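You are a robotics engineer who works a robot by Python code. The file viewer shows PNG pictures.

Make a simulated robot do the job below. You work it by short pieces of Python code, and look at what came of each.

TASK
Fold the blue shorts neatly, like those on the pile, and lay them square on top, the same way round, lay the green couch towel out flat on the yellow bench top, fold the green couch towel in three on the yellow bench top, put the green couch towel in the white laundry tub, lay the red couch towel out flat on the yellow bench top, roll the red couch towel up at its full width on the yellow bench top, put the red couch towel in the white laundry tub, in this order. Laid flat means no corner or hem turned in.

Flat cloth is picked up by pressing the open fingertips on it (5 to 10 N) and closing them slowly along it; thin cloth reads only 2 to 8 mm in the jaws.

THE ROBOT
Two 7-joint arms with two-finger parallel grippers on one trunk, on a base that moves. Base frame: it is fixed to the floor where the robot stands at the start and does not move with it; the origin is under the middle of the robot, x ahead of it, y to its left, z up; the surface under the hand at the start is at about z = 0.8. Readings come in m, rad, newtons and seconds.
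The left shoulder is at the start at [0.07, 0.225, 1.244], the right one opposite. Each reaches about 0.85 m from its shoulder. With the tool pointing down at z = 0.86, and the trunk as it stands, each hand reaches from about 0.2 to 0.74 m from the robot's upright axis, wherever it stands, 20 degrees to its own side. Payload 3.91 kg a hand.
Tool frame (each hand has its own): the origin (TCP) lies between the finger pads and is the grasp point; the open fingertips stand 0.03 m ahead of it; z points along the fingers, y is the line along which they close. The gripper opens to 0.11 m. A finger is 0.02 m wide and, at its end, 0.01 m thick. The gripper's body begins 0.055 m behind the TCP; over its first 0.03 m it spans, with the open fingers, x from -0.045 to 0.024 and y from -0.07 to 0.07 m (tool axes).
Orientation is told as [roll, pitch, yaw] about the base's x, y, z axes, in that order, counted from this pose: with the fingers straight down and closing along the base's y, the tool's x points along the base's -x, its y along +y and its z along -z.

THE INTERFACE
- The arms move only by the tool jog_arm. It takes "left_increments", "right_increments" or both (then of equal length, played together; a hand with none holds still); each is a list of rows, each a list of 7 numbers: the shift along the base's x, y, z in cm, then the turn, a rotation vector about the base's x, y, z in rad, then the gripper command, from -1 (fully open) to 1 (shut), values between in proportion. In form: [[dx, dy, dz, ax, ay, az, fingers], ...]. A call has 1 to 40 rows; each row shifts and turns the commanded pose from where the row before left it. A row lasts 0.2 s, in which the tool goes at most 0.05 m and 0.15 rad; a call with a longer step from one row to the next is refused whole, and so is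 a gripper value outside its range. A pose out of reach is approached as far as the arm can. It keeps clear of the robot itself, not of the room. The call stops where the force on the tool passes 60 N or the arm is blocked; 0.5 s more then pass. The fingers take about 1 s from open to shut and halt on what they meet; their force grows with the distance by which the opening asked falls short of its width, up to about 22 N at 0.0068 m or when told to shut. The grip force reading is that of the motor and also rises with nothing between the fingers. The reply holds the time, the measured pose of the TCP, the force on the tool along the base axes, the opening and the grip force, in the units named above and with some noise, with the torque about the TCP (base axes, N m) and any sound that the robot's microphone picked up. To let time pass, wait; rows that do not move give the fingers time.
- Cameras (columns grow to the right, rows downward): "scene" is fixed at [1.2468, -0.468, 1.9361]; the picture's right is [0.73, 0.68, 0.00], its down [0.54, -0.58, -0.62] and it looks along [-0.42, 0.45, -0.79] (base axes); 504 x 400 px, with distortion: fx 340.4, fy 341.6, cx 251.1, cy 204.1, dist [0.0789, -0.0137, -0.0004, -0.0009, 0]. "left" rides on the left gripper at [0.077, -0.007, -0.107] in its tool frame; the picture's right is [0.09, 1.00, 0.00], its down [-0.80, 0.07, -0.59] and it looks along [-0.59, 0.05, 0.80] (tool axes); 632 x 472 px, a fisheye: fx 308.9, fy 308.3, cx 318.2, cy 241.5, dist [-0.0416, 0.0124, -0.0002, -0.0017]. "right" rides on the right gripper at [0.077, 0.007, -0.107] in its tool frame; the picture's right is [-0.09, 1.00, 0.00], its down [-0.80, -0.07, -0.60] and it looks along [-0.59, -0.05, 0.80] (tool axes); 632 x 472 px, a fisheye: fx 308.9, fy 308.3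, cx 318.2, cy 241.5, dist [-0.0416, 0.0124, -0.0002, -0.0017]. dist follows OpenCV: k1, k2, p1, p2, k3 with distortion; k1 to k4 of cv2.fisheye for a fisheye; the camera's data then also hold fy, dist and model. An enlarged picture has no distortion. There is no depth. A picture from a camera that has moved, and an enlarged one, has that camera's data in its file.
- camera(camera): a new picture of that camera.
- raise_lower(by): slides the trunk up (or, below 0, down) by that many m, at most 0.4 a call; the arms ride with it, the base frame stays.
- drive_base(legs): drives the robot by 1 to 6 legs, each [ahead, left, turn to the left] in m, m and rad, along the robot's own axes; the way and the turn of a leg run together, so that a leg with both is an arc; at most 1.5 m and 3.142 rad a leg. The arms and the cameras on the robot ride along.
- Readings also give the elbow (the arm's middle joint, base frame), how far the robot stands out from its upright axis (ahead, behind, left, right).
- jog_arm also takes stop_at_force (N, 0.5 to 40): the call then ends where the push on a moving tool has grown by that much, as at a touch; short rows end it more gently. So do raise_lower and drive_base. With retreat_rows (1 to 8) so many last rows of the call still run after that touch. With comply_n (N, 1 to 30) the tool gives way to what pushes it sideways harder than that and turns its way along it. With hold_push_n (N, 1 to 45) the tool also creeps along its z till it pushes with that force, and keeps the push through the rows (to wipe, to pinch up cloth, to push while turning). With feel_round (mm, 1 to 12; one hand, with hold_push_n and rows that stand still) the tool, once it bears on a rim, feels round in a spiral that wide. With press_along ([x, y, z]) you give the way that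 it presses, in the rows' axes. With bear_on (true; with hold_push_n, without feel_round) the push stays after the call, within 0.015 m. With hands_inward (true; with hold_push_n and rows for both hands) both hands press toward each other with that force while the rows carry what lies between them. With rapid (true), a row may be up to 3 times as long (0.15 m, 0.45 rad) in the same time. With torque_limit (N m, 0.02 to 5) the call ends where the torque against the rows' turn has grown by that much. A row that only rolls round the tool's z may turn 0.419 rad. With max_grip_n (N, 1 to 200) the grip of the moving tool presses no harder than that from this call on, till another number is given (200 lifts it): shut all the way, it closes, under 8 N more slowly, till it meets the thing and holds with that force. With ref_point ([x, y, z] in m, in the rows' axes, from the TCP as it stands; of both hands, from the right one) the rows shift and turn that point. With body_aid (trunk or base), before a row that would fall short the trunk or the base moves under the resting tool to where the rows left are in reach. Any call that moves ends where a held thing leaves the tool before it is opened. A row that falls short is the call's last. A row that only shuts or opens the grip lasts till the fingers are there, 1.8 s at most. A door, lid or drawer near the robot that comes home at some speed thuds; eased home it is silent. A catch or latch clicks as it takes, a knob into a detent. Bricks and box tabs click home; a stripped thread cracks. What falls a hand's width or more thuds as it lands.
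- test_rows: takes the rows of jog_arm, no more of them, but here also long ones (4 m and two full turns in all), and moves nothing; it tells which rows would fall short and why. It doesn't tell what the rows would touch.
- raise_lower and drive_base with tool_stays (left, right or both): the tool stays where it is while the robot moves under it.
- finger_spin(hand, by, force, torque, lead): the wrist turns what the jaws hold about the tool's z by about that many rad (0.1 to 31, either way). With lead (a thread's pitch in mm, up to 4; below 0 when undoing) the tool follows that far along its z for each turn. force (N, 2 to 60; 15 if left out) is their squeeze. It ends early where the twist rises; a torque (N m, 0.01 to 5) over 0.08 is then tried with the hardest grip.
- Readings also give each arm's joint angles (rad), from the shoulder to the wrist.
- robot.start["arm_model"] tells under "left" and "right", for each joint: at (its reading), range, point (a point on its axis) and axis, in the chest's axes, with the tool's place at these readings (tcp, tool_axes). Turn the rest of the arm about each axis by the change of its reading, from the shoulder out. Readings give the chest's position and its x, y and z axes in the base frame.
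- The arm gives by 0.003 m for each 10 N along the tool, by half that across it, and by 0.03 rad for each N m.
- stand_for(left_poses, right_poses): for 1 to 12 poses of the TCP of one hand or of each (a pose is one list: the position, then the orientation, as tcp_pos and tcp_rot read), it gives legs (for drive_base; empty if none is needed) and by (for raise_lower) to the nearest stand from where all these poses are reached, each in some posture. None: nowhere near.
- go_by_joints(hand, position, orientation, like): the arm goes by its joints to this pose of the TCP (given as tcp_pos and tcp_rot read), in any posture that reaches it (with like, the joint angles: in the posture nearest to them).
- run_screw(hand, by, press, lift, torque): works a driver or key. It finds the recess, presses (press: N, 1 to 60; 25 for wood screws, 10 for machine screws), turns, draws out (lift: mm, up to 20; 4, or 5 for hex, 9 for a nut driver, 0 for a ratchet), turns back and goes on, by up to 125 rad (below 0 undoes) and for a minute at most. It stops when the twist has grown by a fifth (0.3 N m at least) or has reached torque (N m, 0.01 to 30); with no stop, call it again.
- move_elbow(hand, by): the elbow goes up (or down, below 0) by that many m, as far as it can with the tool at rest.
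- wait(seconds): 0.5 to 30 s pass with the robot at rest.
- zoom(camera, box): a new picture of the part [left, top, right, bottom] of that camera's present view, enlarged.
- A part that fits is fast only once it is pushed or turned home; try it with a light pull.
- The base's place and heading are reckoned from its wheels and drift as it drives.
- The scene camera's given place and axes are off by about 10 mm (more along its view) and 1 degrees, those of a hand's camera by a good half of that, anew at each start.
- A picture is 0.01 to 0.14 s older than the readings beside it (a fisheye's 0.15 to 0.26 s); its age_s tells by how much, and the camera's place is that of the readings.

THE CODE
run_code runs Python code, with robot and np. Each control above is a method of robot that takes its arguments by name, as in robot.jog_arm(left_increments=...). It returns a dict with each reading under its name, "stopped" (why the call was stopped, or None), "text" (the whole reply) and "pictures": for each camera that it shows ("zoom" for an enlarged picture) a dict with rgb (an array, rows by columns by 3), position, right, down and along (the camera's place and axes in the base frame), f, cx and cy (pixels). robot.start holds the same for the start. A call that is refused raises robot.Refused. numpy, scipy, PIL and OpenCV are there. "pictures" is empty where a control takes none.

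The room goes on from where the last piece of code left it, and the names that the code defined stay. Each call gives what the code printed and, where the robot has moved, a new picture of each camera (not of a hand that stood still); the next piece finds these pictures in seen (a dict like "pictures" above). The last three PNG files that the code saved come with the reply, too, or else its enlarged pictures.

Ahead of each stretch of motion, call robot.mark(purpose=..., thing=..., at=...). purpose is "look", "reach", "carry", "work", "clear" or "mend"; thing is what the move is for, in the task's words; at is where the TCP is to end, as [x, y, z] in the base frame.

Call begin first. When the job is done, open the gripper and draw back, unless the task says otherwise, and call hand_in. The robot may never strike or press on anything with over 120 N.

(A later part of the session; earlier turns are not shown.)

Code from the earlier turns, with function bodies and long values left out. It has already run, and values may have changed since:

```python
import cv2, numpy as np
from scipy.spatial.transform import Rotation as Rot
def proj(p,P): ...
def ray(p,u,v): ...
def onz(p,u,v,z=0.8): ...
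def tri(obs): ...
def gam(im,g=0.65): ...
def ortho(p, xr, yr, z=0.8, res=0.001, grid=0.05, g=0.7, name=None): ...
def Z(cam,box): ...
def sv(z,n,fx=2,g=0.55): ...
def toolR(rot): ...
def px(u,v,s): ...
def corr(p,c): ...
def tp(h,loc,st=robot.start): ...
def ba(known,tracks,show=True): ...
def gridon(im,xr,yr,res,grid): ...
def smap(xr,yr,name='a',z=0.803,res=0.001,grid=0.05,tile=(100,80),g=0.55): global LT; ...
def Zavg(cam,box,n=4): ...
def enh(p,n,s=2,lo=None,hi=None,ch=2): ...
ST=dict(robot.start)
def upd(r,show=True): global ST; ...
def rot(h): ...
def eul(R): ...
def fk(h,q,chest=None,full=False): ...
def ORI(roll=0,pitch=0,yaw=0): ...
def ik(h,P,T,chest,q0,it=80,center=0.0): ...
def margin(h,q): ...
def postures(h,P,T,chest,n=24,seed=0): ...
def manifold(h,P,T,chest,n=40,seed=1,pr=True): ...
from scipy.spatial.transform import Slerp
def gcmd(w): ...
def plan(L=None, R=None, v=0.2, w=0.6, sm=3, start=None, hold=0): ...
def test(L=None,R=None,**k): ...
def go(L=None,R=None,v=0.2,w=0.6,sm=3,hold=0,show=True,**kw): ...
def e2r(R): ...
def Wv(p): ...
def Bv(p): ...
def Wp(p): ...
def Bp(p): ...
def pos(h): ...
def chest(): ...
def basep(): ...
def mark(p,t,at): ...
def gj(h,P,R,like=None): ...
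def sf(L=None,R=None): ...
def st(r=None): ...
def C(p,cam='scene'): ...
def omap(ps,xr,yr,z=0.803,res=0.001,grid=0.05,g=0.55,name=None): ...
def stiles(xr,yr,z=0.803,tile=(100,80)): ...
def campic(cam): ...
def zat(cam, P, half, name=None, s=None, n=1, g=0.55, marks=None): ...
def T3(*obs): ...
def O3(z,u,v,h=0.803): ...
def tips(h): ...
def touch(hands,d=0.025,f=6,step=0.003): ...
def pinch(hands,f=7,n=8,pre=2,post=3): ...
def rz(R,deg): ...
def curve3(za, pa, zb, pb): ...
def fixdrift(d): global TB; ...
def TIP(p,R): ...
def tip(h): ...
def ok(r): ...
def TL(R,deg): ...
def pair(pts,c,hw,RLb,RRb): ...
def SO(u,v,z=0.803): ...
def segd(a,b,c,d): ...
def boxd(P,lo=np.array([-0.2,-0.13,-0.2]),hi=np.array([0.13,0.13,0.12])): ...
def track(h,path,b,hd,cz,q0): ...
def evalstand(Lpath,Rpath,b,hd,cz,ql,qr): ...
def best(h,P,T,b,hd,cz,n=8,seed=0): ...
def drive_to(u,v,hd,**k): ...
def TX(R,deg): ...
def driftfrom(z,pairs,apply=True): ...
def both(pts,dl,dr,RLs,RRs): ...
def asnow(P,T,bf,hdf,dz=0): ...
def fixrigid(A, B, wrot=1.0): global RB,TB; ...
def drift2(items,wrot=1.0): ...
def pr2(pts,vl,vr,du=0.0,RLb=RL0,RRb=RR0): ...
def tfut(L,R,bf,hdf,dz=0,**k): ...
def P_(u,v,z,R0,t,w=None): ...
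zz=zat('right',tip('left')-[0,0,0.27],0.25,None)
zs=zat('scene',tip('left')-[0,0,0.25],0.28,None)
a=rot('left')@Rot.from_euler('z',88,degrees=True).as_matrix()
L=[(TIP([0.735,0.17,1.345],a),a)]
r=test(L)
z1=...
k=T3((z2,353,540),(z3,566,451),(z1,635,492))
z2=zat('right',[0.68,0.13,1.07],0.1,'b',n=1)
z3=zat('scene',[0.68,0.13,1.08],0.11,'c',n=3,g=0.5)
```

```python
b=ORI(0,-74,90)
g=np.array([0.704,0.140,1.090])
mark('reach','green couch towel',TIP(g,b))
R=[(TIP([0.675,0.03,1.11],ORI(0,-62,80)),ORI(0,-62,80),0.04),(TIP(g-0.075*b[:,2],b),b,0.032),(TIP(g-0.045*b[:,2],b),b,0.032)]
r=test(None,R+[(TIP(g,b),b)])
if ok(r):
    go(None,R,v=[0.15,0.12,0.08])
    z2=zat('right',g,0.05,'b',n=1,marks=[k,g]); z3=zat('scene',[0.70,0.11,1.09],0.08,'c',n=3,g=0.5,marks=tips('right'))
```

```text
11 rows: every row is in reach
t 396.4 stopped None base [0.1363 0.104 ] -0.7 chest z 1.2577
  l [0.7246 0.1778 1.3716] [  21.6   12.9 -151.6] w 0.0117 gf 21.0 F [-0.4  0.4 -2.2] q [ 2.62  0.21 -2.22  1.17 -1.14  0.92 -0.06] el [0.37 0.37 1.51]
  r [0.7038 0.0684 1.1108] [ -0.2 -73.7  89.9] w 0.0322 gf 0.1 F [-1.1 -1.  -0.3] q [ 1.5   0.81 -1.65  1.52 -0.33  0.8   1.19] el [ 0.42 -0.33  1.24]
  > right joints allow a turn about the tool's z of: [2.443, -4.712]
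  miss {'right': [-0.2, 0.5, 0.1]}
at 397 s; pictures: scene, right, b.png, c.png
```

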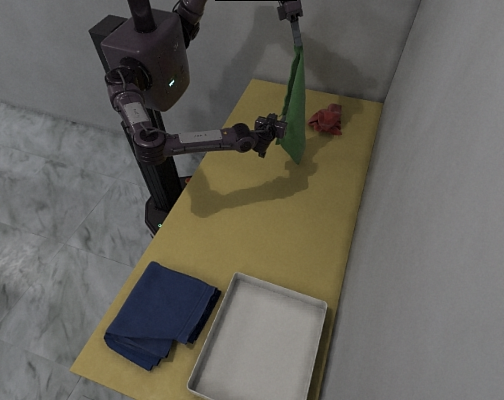

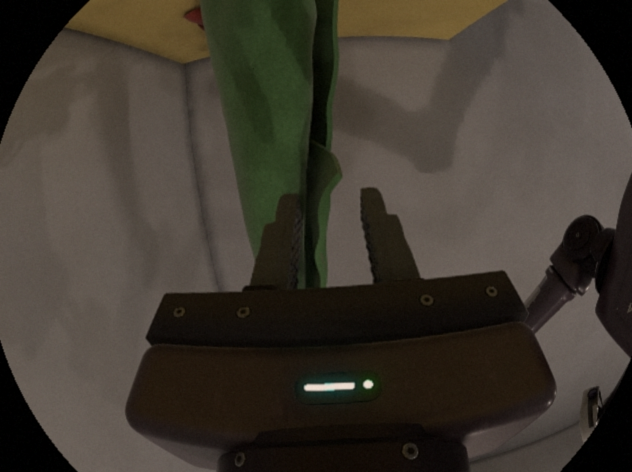

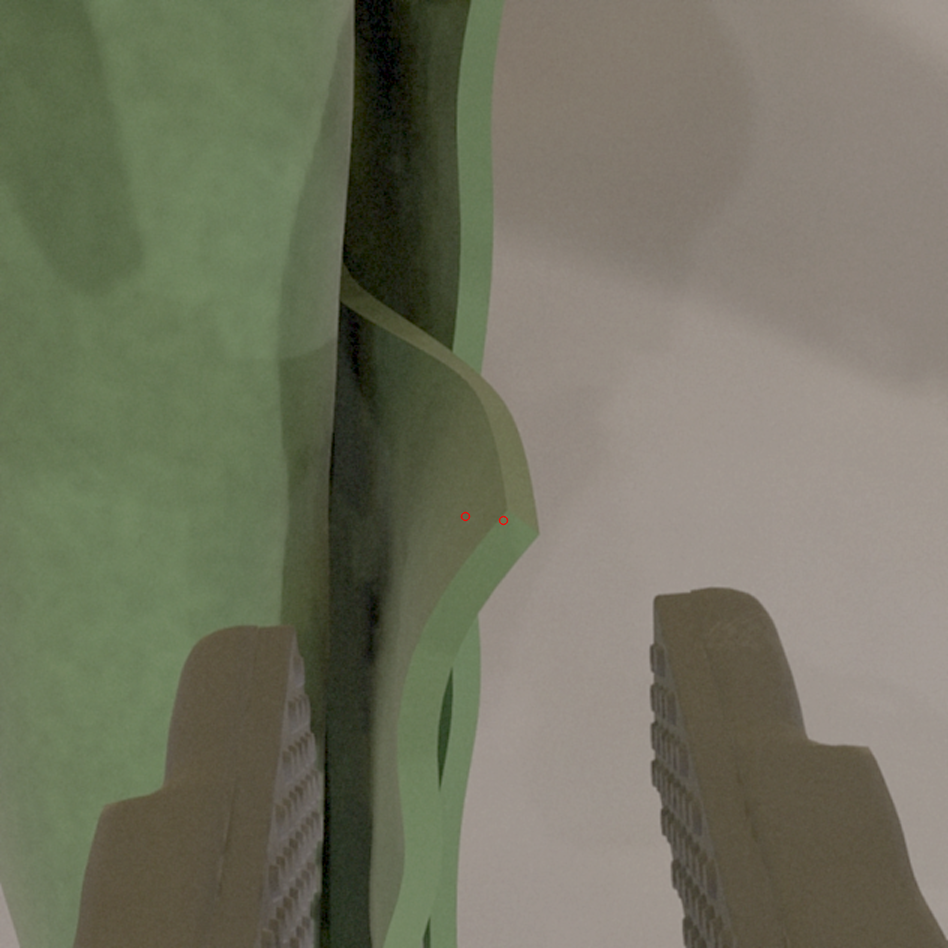

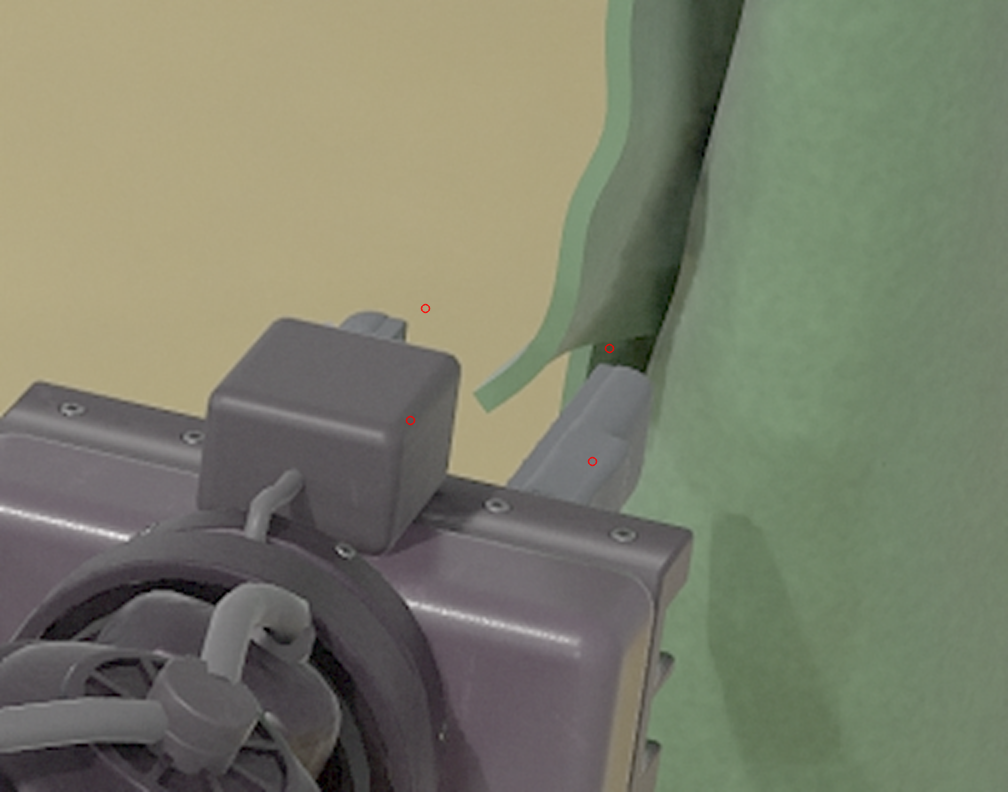

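```python
g=np.array([0.7015,0.139,1.088])
go(None,[(TIP(g-0.03*b[:,2],b),b,0.028),(TIP(g,b),b,0.028)],v=0.05,sm=2)
z2=zat('right',g,0.05,'b',n=1,marks=[k,g]); z3=zat('scene',[0.70,0.11,1.09],0.08,'c',n=3,g=0.5)
```

```text
t 398.4 stopped None base [0.1364 0.104 ] -0.7 chest z 1.2577
  l [0.7246 0.178  1.3715] [  21.6   12.9 -151.6] w 0.0117 gf 20.7 F [-0.5  0.3 -2.4] q [ 2.62  0.21 -2.22  1.17 -1.14  0.92 -0.06] el [0.37 0.37 1.51]
  r [0.7018 0.1097 1.0962] [  0.8 -74.2  89. ] w 0.0291 gf 0.1 F [-1.2 -1.4  1.9] q [ 1.45  0.72 -1.63  1.51 -0.31  0.72  1.2 ] el [ 0.44 -0.31  1.23]
  > right joints allow a turn about the tool's z of: [2.443, -4.887]
  miss {'right': [0.3, -0.5, -0.1]}
at 399 s; pictures: scene, right, b.png, c.png
```

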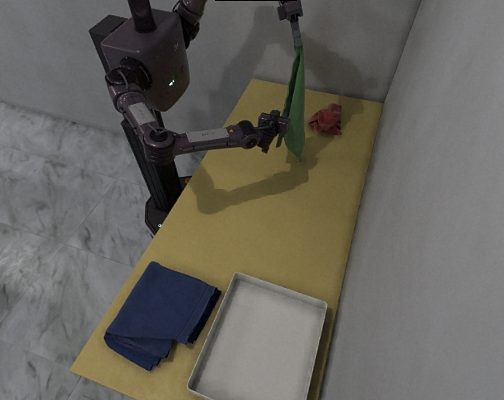

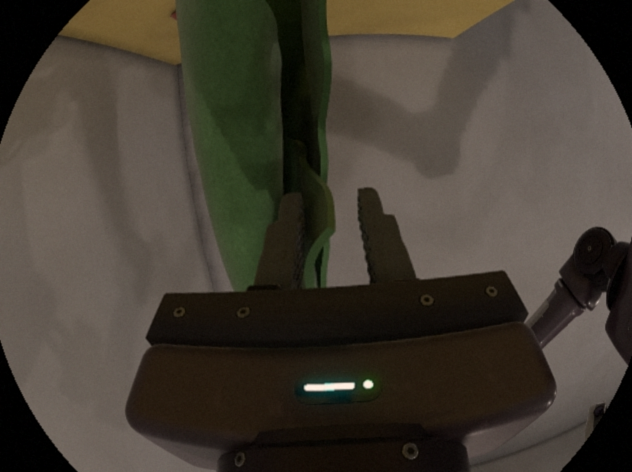

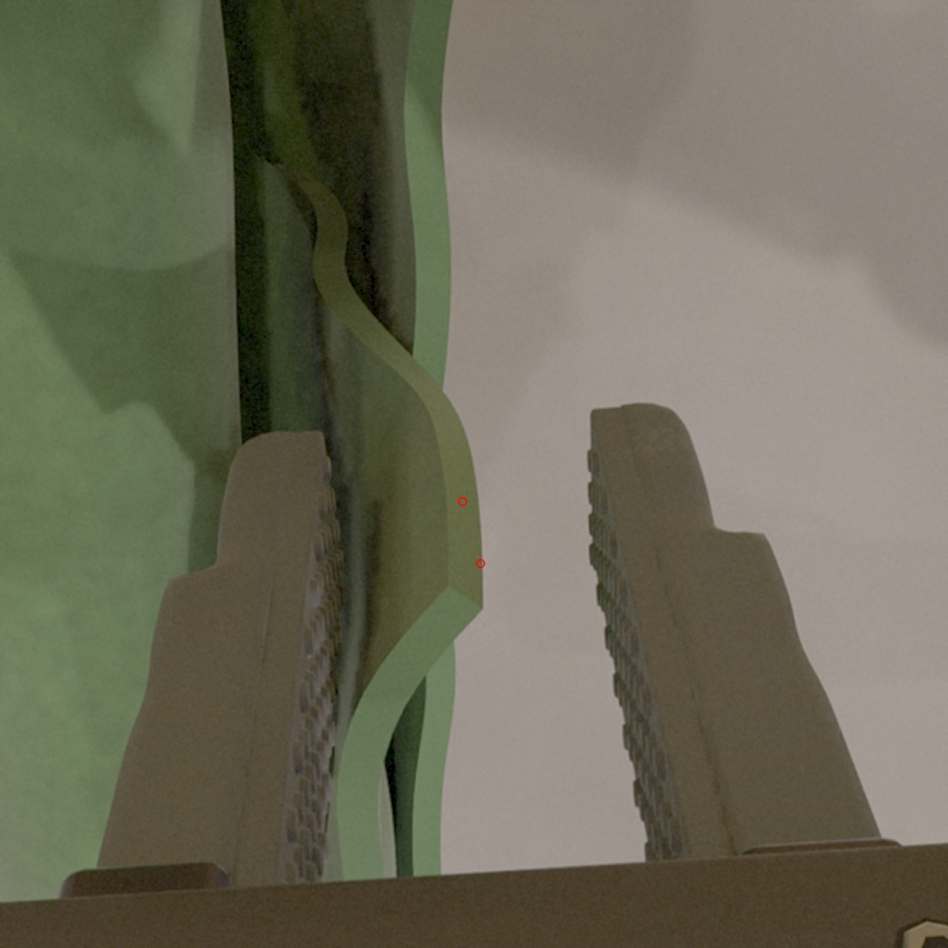

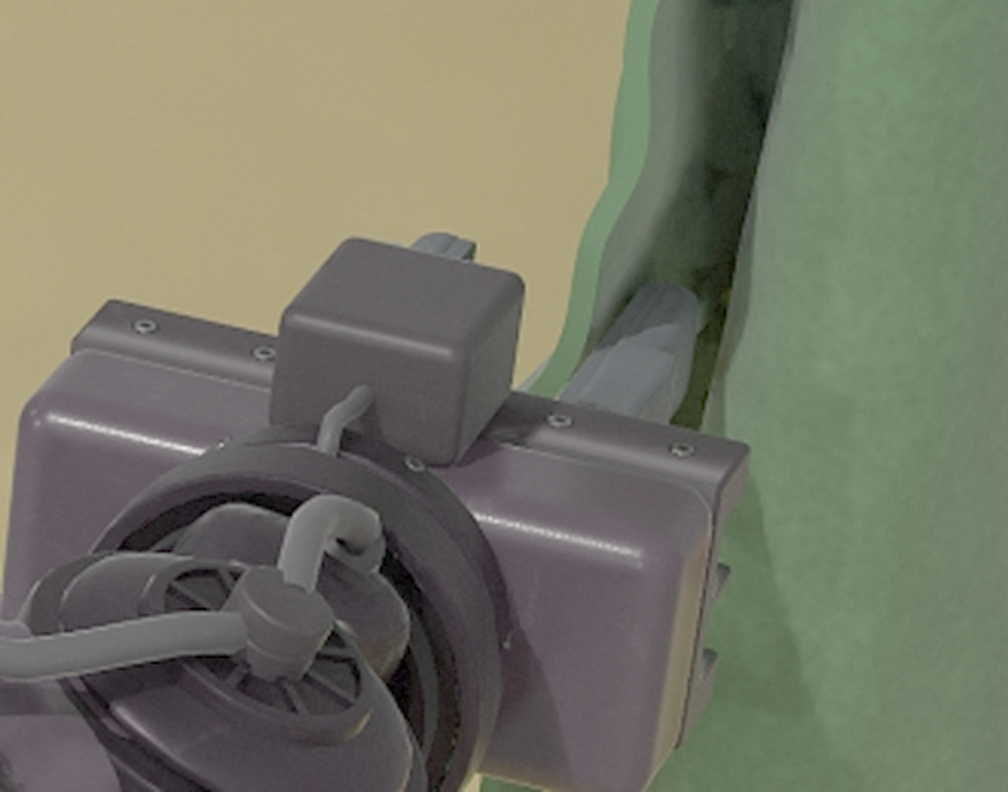

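```python
go(None,[(None,None,0.0)],hold=3,sm=1,show=False); print(ST['right_grip_width'],ST['right_finger_force'])
aL0=rot('left'); aR0=rot('right'); tl=tip('left'); tr=tip('right')
aL1=TL(ORI(0,0,-165),25); aR1=TL(ORI(0,-12,92),25)
tl1=np.array([0.80,0.215,1.31])
L=[];R=[]
for s,ang,rad in [(0.25,25,0.247),(0.5,48,0.243),(0.75,70,0.243),(1,90,0.243)]:
    a=Slerp([0,1],Rot.from_matrix([aL0,aL1]))(s).as_matrix(); b=Slerp([0,1],Rot.from_matrix([aR0,aR1]))(s).as_matrix()
    p=tl+(tl1-tl)*s; q=p+[-0.034*(1-s),-rad*np.sin(np.radians(ang)),-rad*np.cos(np.radians(ang))]
    L.append((TIP(p,a),a)); R.append((TIP(q,b),b))
r=test(L,R)
if ok(r) and ST['right_grip_width']>0.0015:
    mark('carry','green couch towel',L[-1][0])
    go(L,R,v=0.15)
    upd(robot.wait(seconds=0.7),show=False)
    z1=zat('left',tip('left'),0.08,'a'); z2=zat('right',tip('right'),0.08,'b'); z3=zat('scene',[0.8,0.1,1.12],0.28,'c',n=2,g=0.5)
```

```text
0.0031 22.4
12 rows: every row is in reach
t 408.8 stopped None base [0.1363 0.104 ] -0.7 chest z 1.2587
  l [0.7871 0.2149 1.337 ] [   7.    24.  -163.2] w 0.0117 gf 20.7 F [ 0.4  0.2 -1.8] q [ 2.5   0.04 -2.39  0.96 -1.18  0.84 -0.41] el [0.4  0.33 1.49]
  r [ 0.7881 -0.0335  1.3368] [-25.4  -9.7  97.2] w 0.0031 gf 22.1 F [-2.4  1.1 -0.6] q [ 2.44  0.24 -2.22  1.   -1.17  0.8   0.76] el [ 0.4  -0.18  1.48]
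  > left joints allow a turn about the tool's z of: [2.793, -3.665]
  > right joints allow a turn about the tool's z of: [2.443, -4.014]
  miss {'left': [-0.2, -0.1, -0.2], 'right': [0.3, 0.7, 0.1]}
at 411 s; pictures: scene, right, left, a.png, b.png, c.png
```

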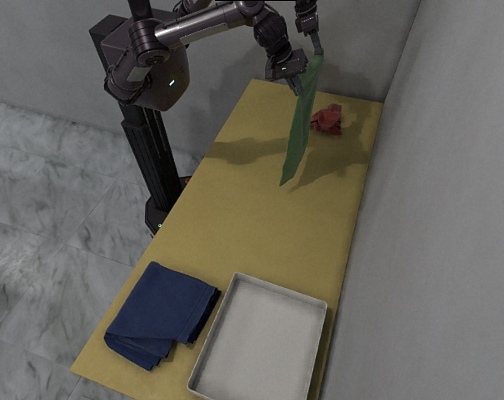

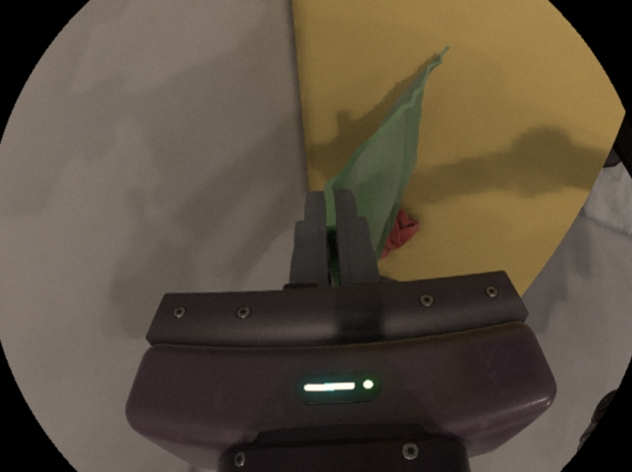

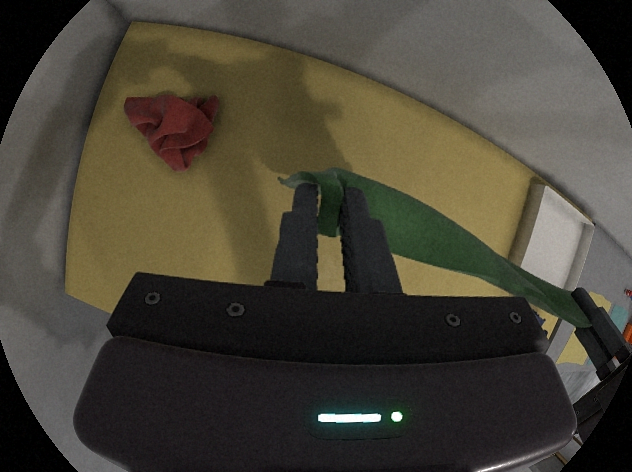

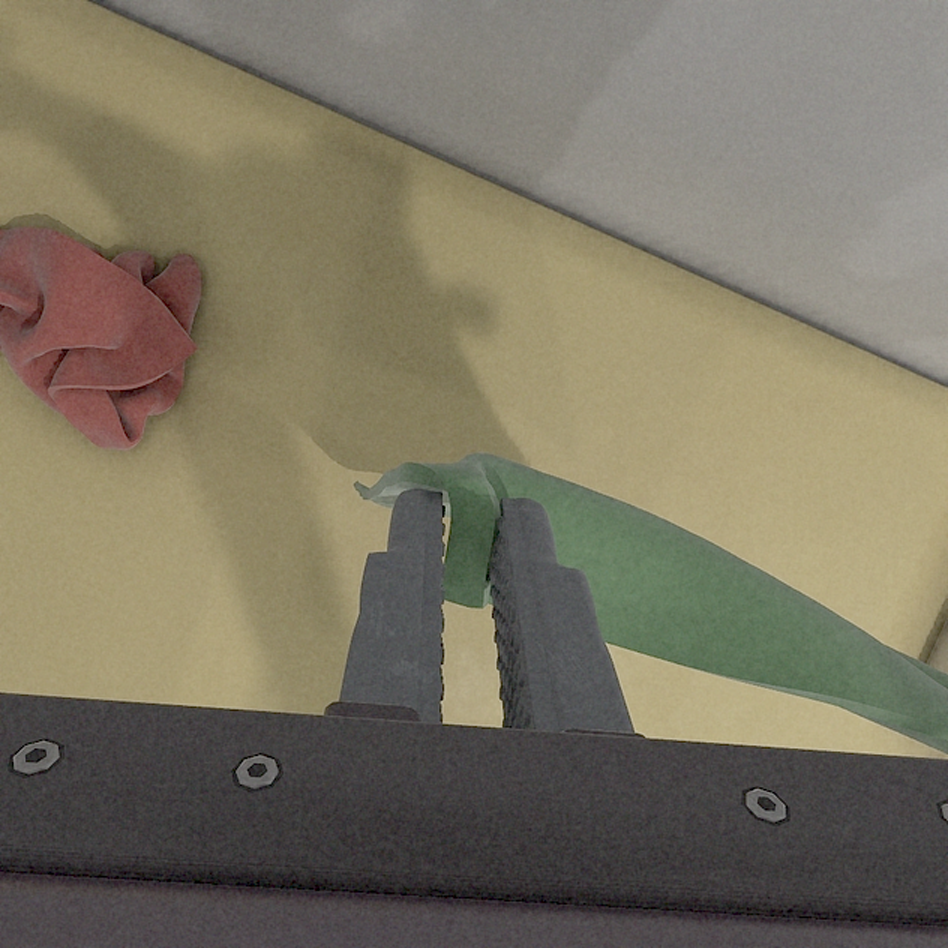

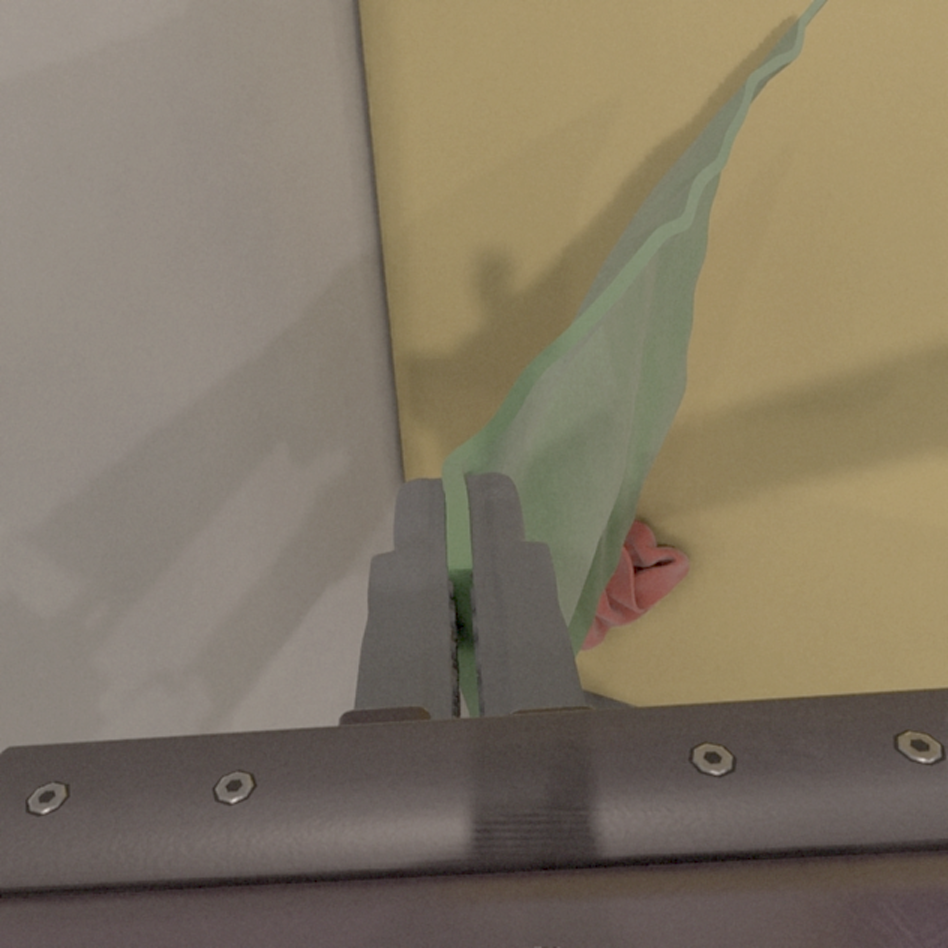

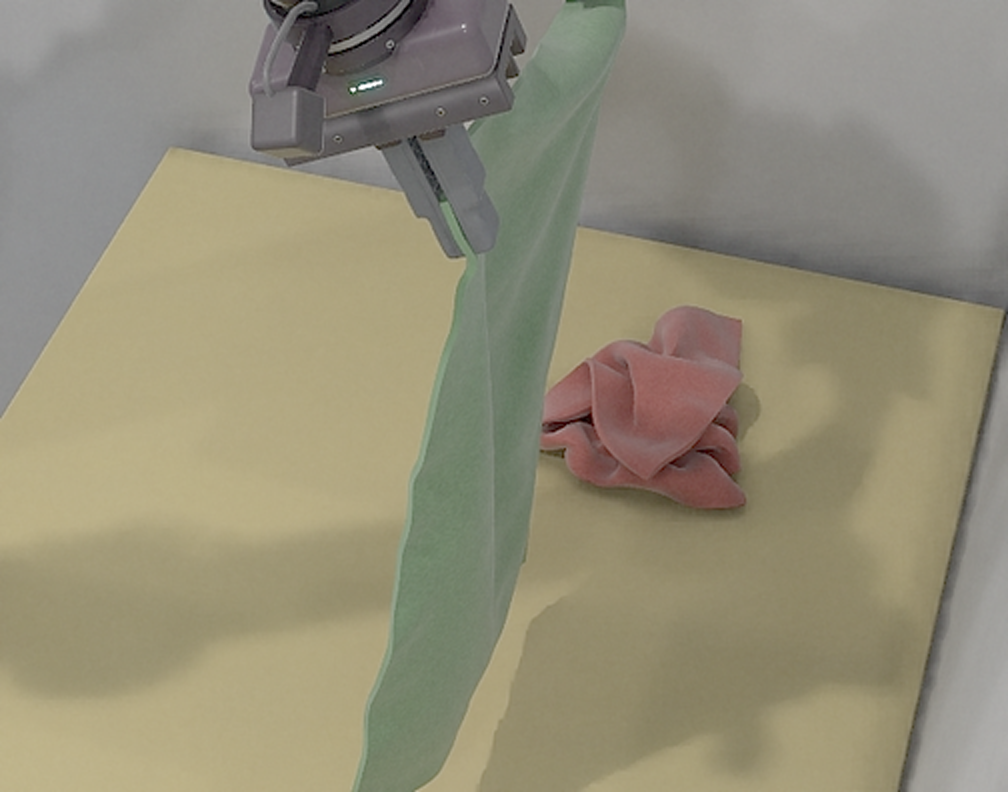

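```python
z2=zat('right',[0.79,0.03,0.87],0.2,'b'); z3=zat('scene',[0.8,0.1,0.88],0.2,'c',n=2,g=0.5); z1=zat('left',[0.8,0.2,0.87],0.15,'a')
def lay(pts,vl,vr):
    L=[];R=[]
    for u,z,tL,tR,du in pts:
        a=TL(ORI(0,0,-168),tL); b=TL(ORI(0,-12,98),tR)
        L.append((TIP([u,vl,z],a),a)); R.append((TIP([u+du,vr,z],b),b))
    return L,R
pts=[(0.90,1.30,38,38,0),(0.935,1.275,42,42,0),(0.895,1.238,38,40,0),(0.80,1.16,28,36,0.003),(0.66,1.03,16,32,0.006),(0.53,0.90,8,30,0.01),(0.46,0.82,3,30,0.012)]
L,R=lay(pts,0.215,-0.03); test(L,R)
```

```text
22 rows: every row is in reach
at 413 s; pictures: scene, b.png, c.png, a.png
```

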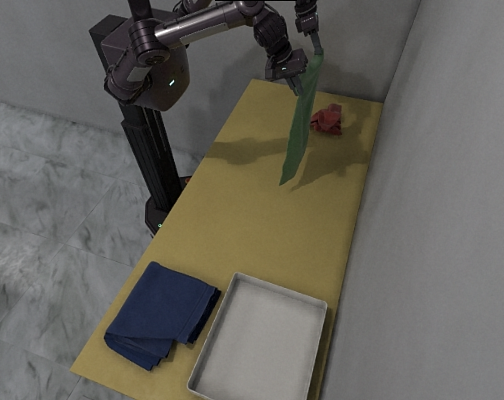

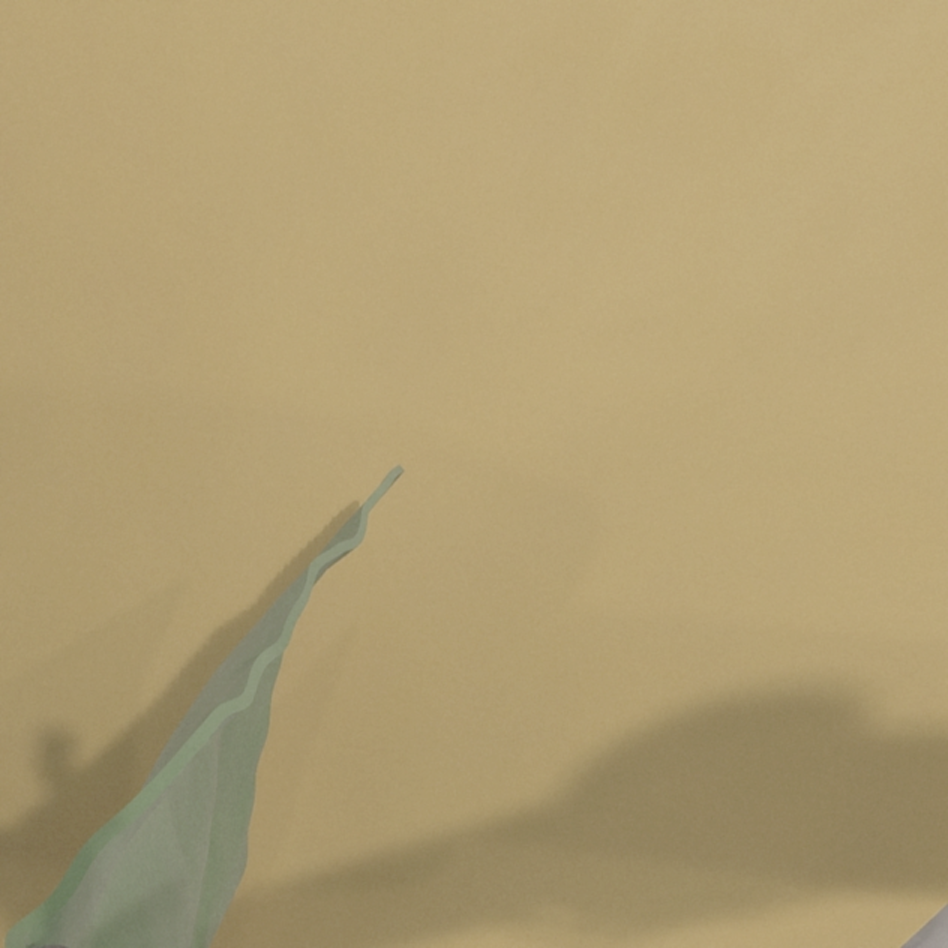

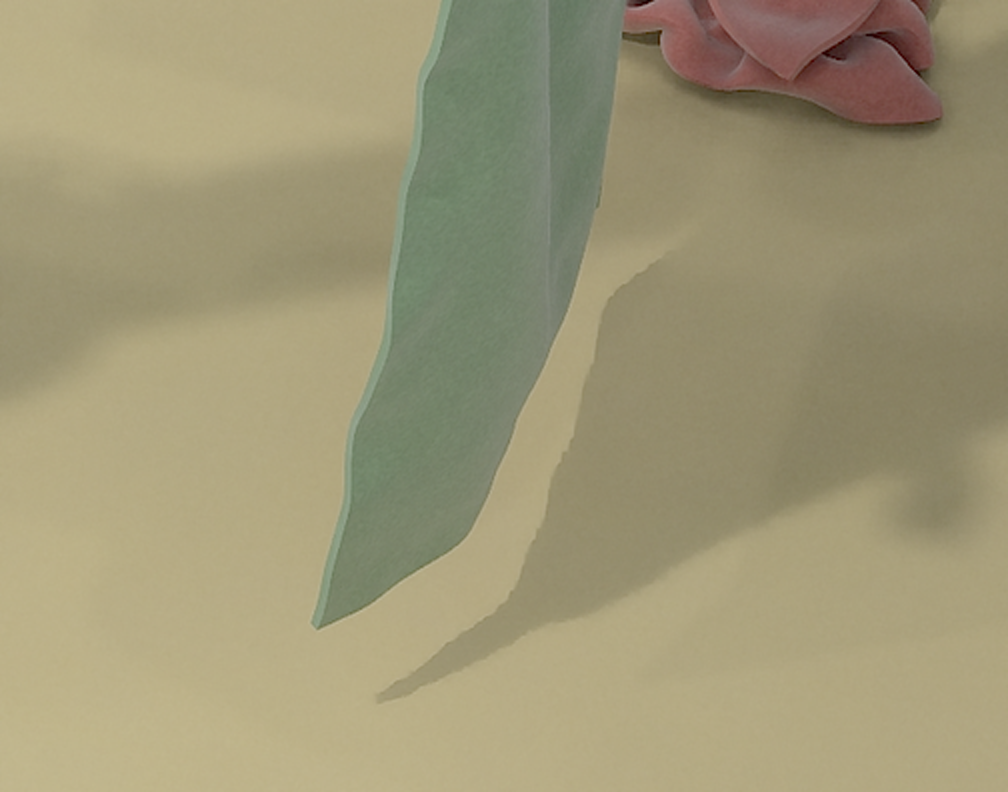

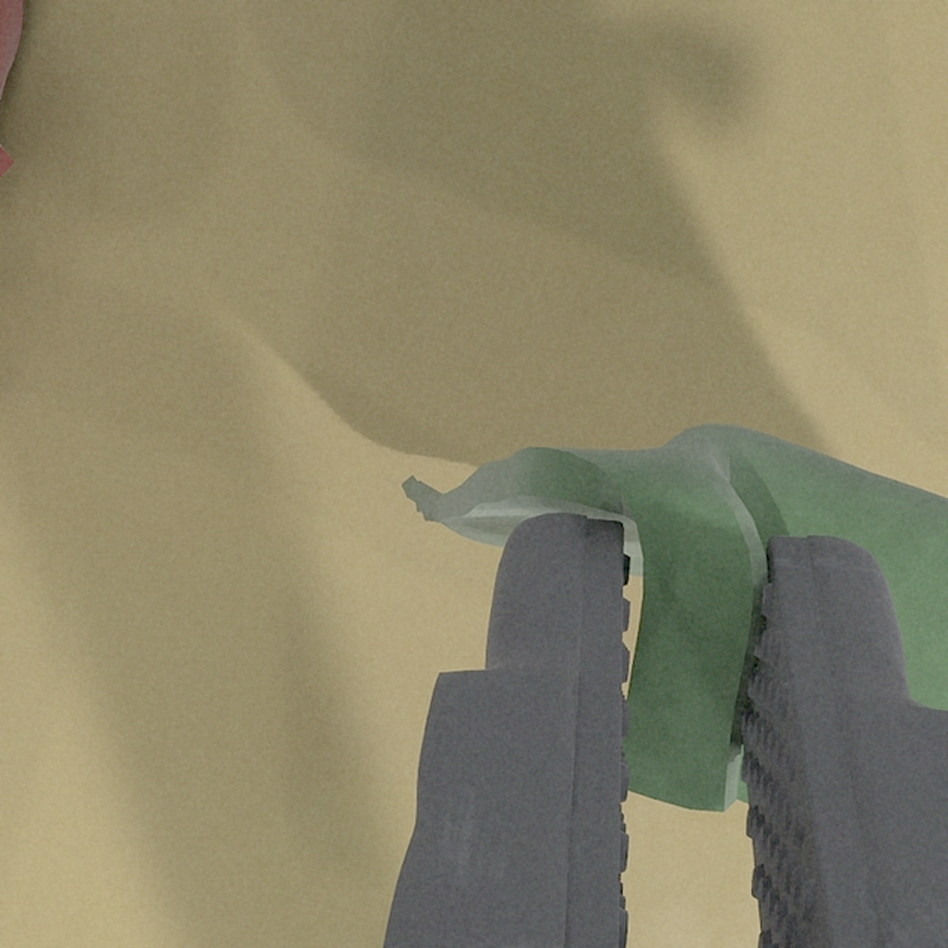

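```python
kk=T3((z2,402,468),(z3,316,627)); hang=tip('right')[2]-kk[2]; print('hang',hang)
z0=0.803+hang
def lay(pts,vl,vr,yl=-168,yr=103):
    L=[];R=[]
    for u,z,tL,tR,du in pts:
        a=TL(ORI(0,0,yl),tL); b=TL(ORI(0,-12,yr),tR)
        L.append((TIP([u,vl,z],a),a)); R.append((TIP([u+du,vr,z],b),b))
    return L,R
pts=[(0.90,z0+0.05,38,38,0),(0.945,z0+0.022,42,42,0),(0.935,z0+0.003,42,42,0),(0.885,z0-0.025,38,40,0),(0.79,z0-0.095,28,36,0.003),(0.66,1.03,16,32,0.006),(0.55,0.92,9,30,0.01)]
L,R=lay(pts,0.215,-0.032); r=test(L,R)
if ok(r):
    mark('carry','green couch towel',L[-1][0])
    go(L,R,v=[0.12,0.08,0.08,0.12,0.15,0.15,0.15])
    smap((0.35,1.05),(-0.2,0.4),'a'); z1=zat('left',tip('left'),0.08,'b'); z2=zat('right',tip('right'),0.08,'c')
```

```text
[ 0.7584 -0.0425  0.8674] miss mm [0.1 0.1]
hang 0.4428585963671128
19 rows: every row is in reach
t 419.5 stopped None base [0.1363 0.104 ] -0.7 chest z 1.2591
  l [0.5453 0.2144 0.9501] [   2.1    8.7 -168. ] w 0.0117 gf 20.3 F [-0.2  2.  -1.5] q [ 1.94  0.54 -2.15  2.11 -1.07 -0.08  0.14] el [0.46 0.47 1.34]
  r [ 0.5465 -0.0383  0.9459] [-29.2  -4.  107. ] w 0.0031 gf 21.7 F [-0.6  1.3  0.6] q [ 1.82  0.95 -2.18  2.32 -0.79 -0.54  0.87] el [ 0.38 -0.36  1.29]
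  > left joints allow a turn about the tool's z of: [3.316, -2.967]
  > right joints allow a turn about the tool's z of: [2.269, -4.014]
  miss {'left': [-0.0, -0.6, 0.5], 'right': [-0.1, -0.2, -0.2]}
at 420 s; pictures: scene, right, left, a.png, b.png, c.png
```

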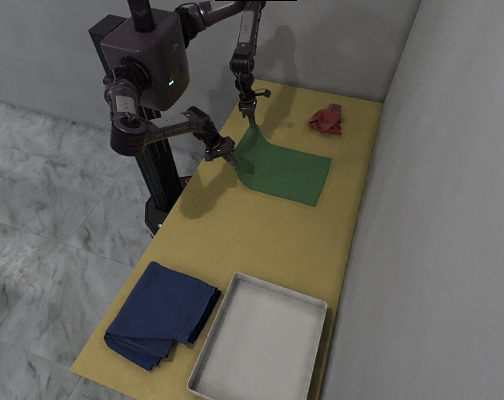

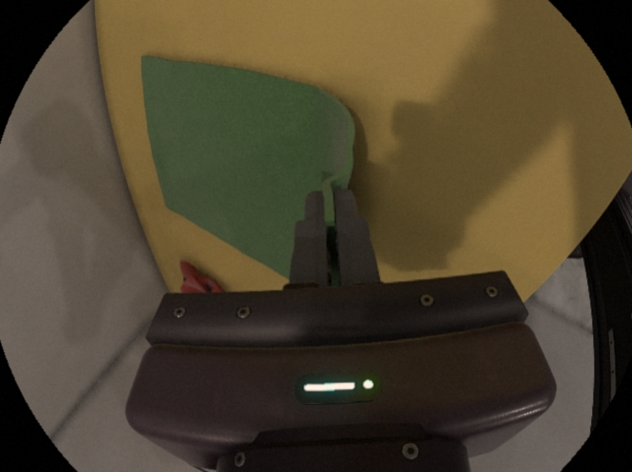

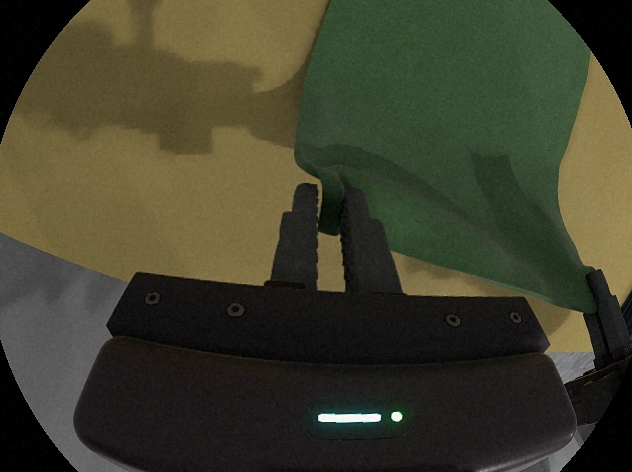

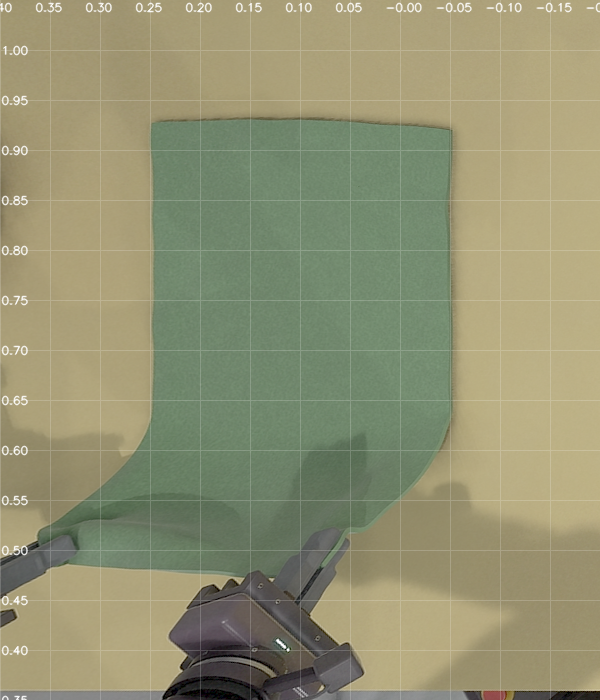

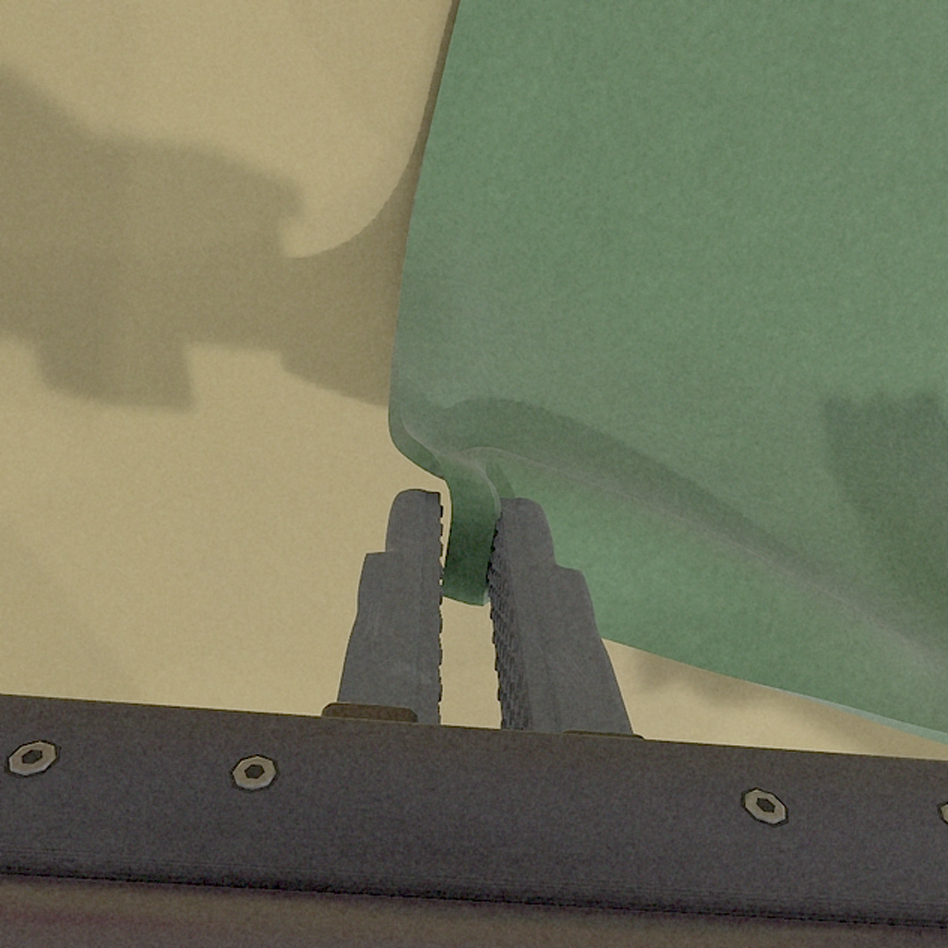

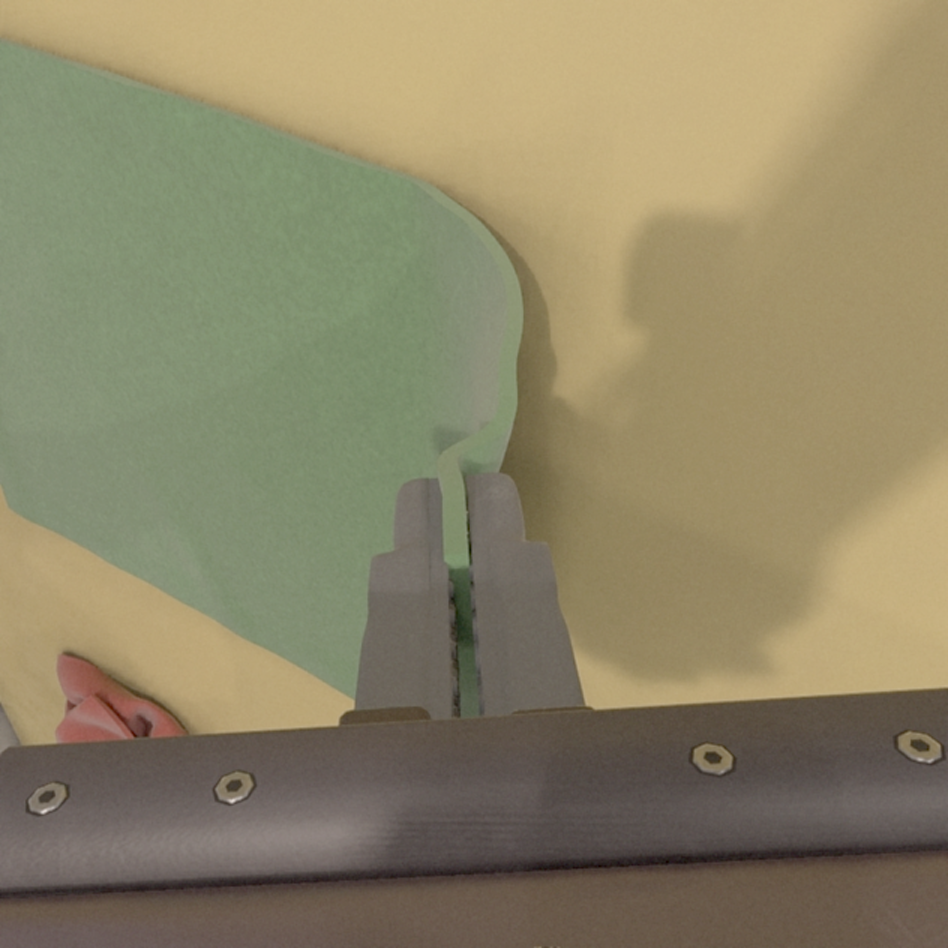

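```python
aL=TL(ORI(0,0,-176),0); aR=TL(ORI(0,-8,93),30)
L=[(TIP([0.49,0.221,0.86],TL(ORI(0,0,-172),4)),TL(ORI(0,0,-172),4)),(TIP([0.462,0.223,0.825],aL),aL),(TIP([0.447,0.224,0.810],aL),aL)]
R=[(TIP([0.50,-0.036,0.86],TL(ORI(0,-10,97),30)),TL(ORI(0,-10,97),30)),(TIP([0.472,-0.038,0.828],aR),aR),(TIP([0.457,-0.038,0.814],aR),aR)]
r=test(L,R)
if ok(r):
    mark('carry','green couch towel',L[-1][0])
    go(L,R,v=[0.12,0.1,0.06])
    smap((0.35,1.05),(-0.2,0.4),'a'); z1=zat('left',tip('left'),0.06,'b'); z2=zat('right',tip('right'),0.06,'c')
```

```text
6 rows: every row is in reach
t 422.0 stopped None base [0.1363 0.104 ] -0.7 chest z 1.2577
  l [0.4468 0.2232 0.84  ] [   0.     0.3 -175.6] w 0.0117 gf 20.5 F [ 0.2 -1.5  0.6] q [ 1.59  0.55 -2.2   2.13 -1.02 -0.3   0.  ] el [0.47 0.47 1.25]
  r [ 0.4421 -0.0413  0.8399] [-30.1  -5.4  96.8] w 0.0031 gf 21.9 F [1.2 3.5 0.3] q [ 1.18  1.08 -2.22  2.35 -0.05 -1.02  0.27] el [ 0.34 -0.38  1.19]
  > left joints allow a turn about the tool's z of: [3.142, -3.142]
  > right joints allow a turn about the tool's z of: [4.712, -3.665]
  miss {'left': [-0.2, -0.8, -0.0], 'right': [-0.2, 0.9, 0.1]}
at 422 s; pictures: scene, right, left, a.png, b.png, c.png
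```

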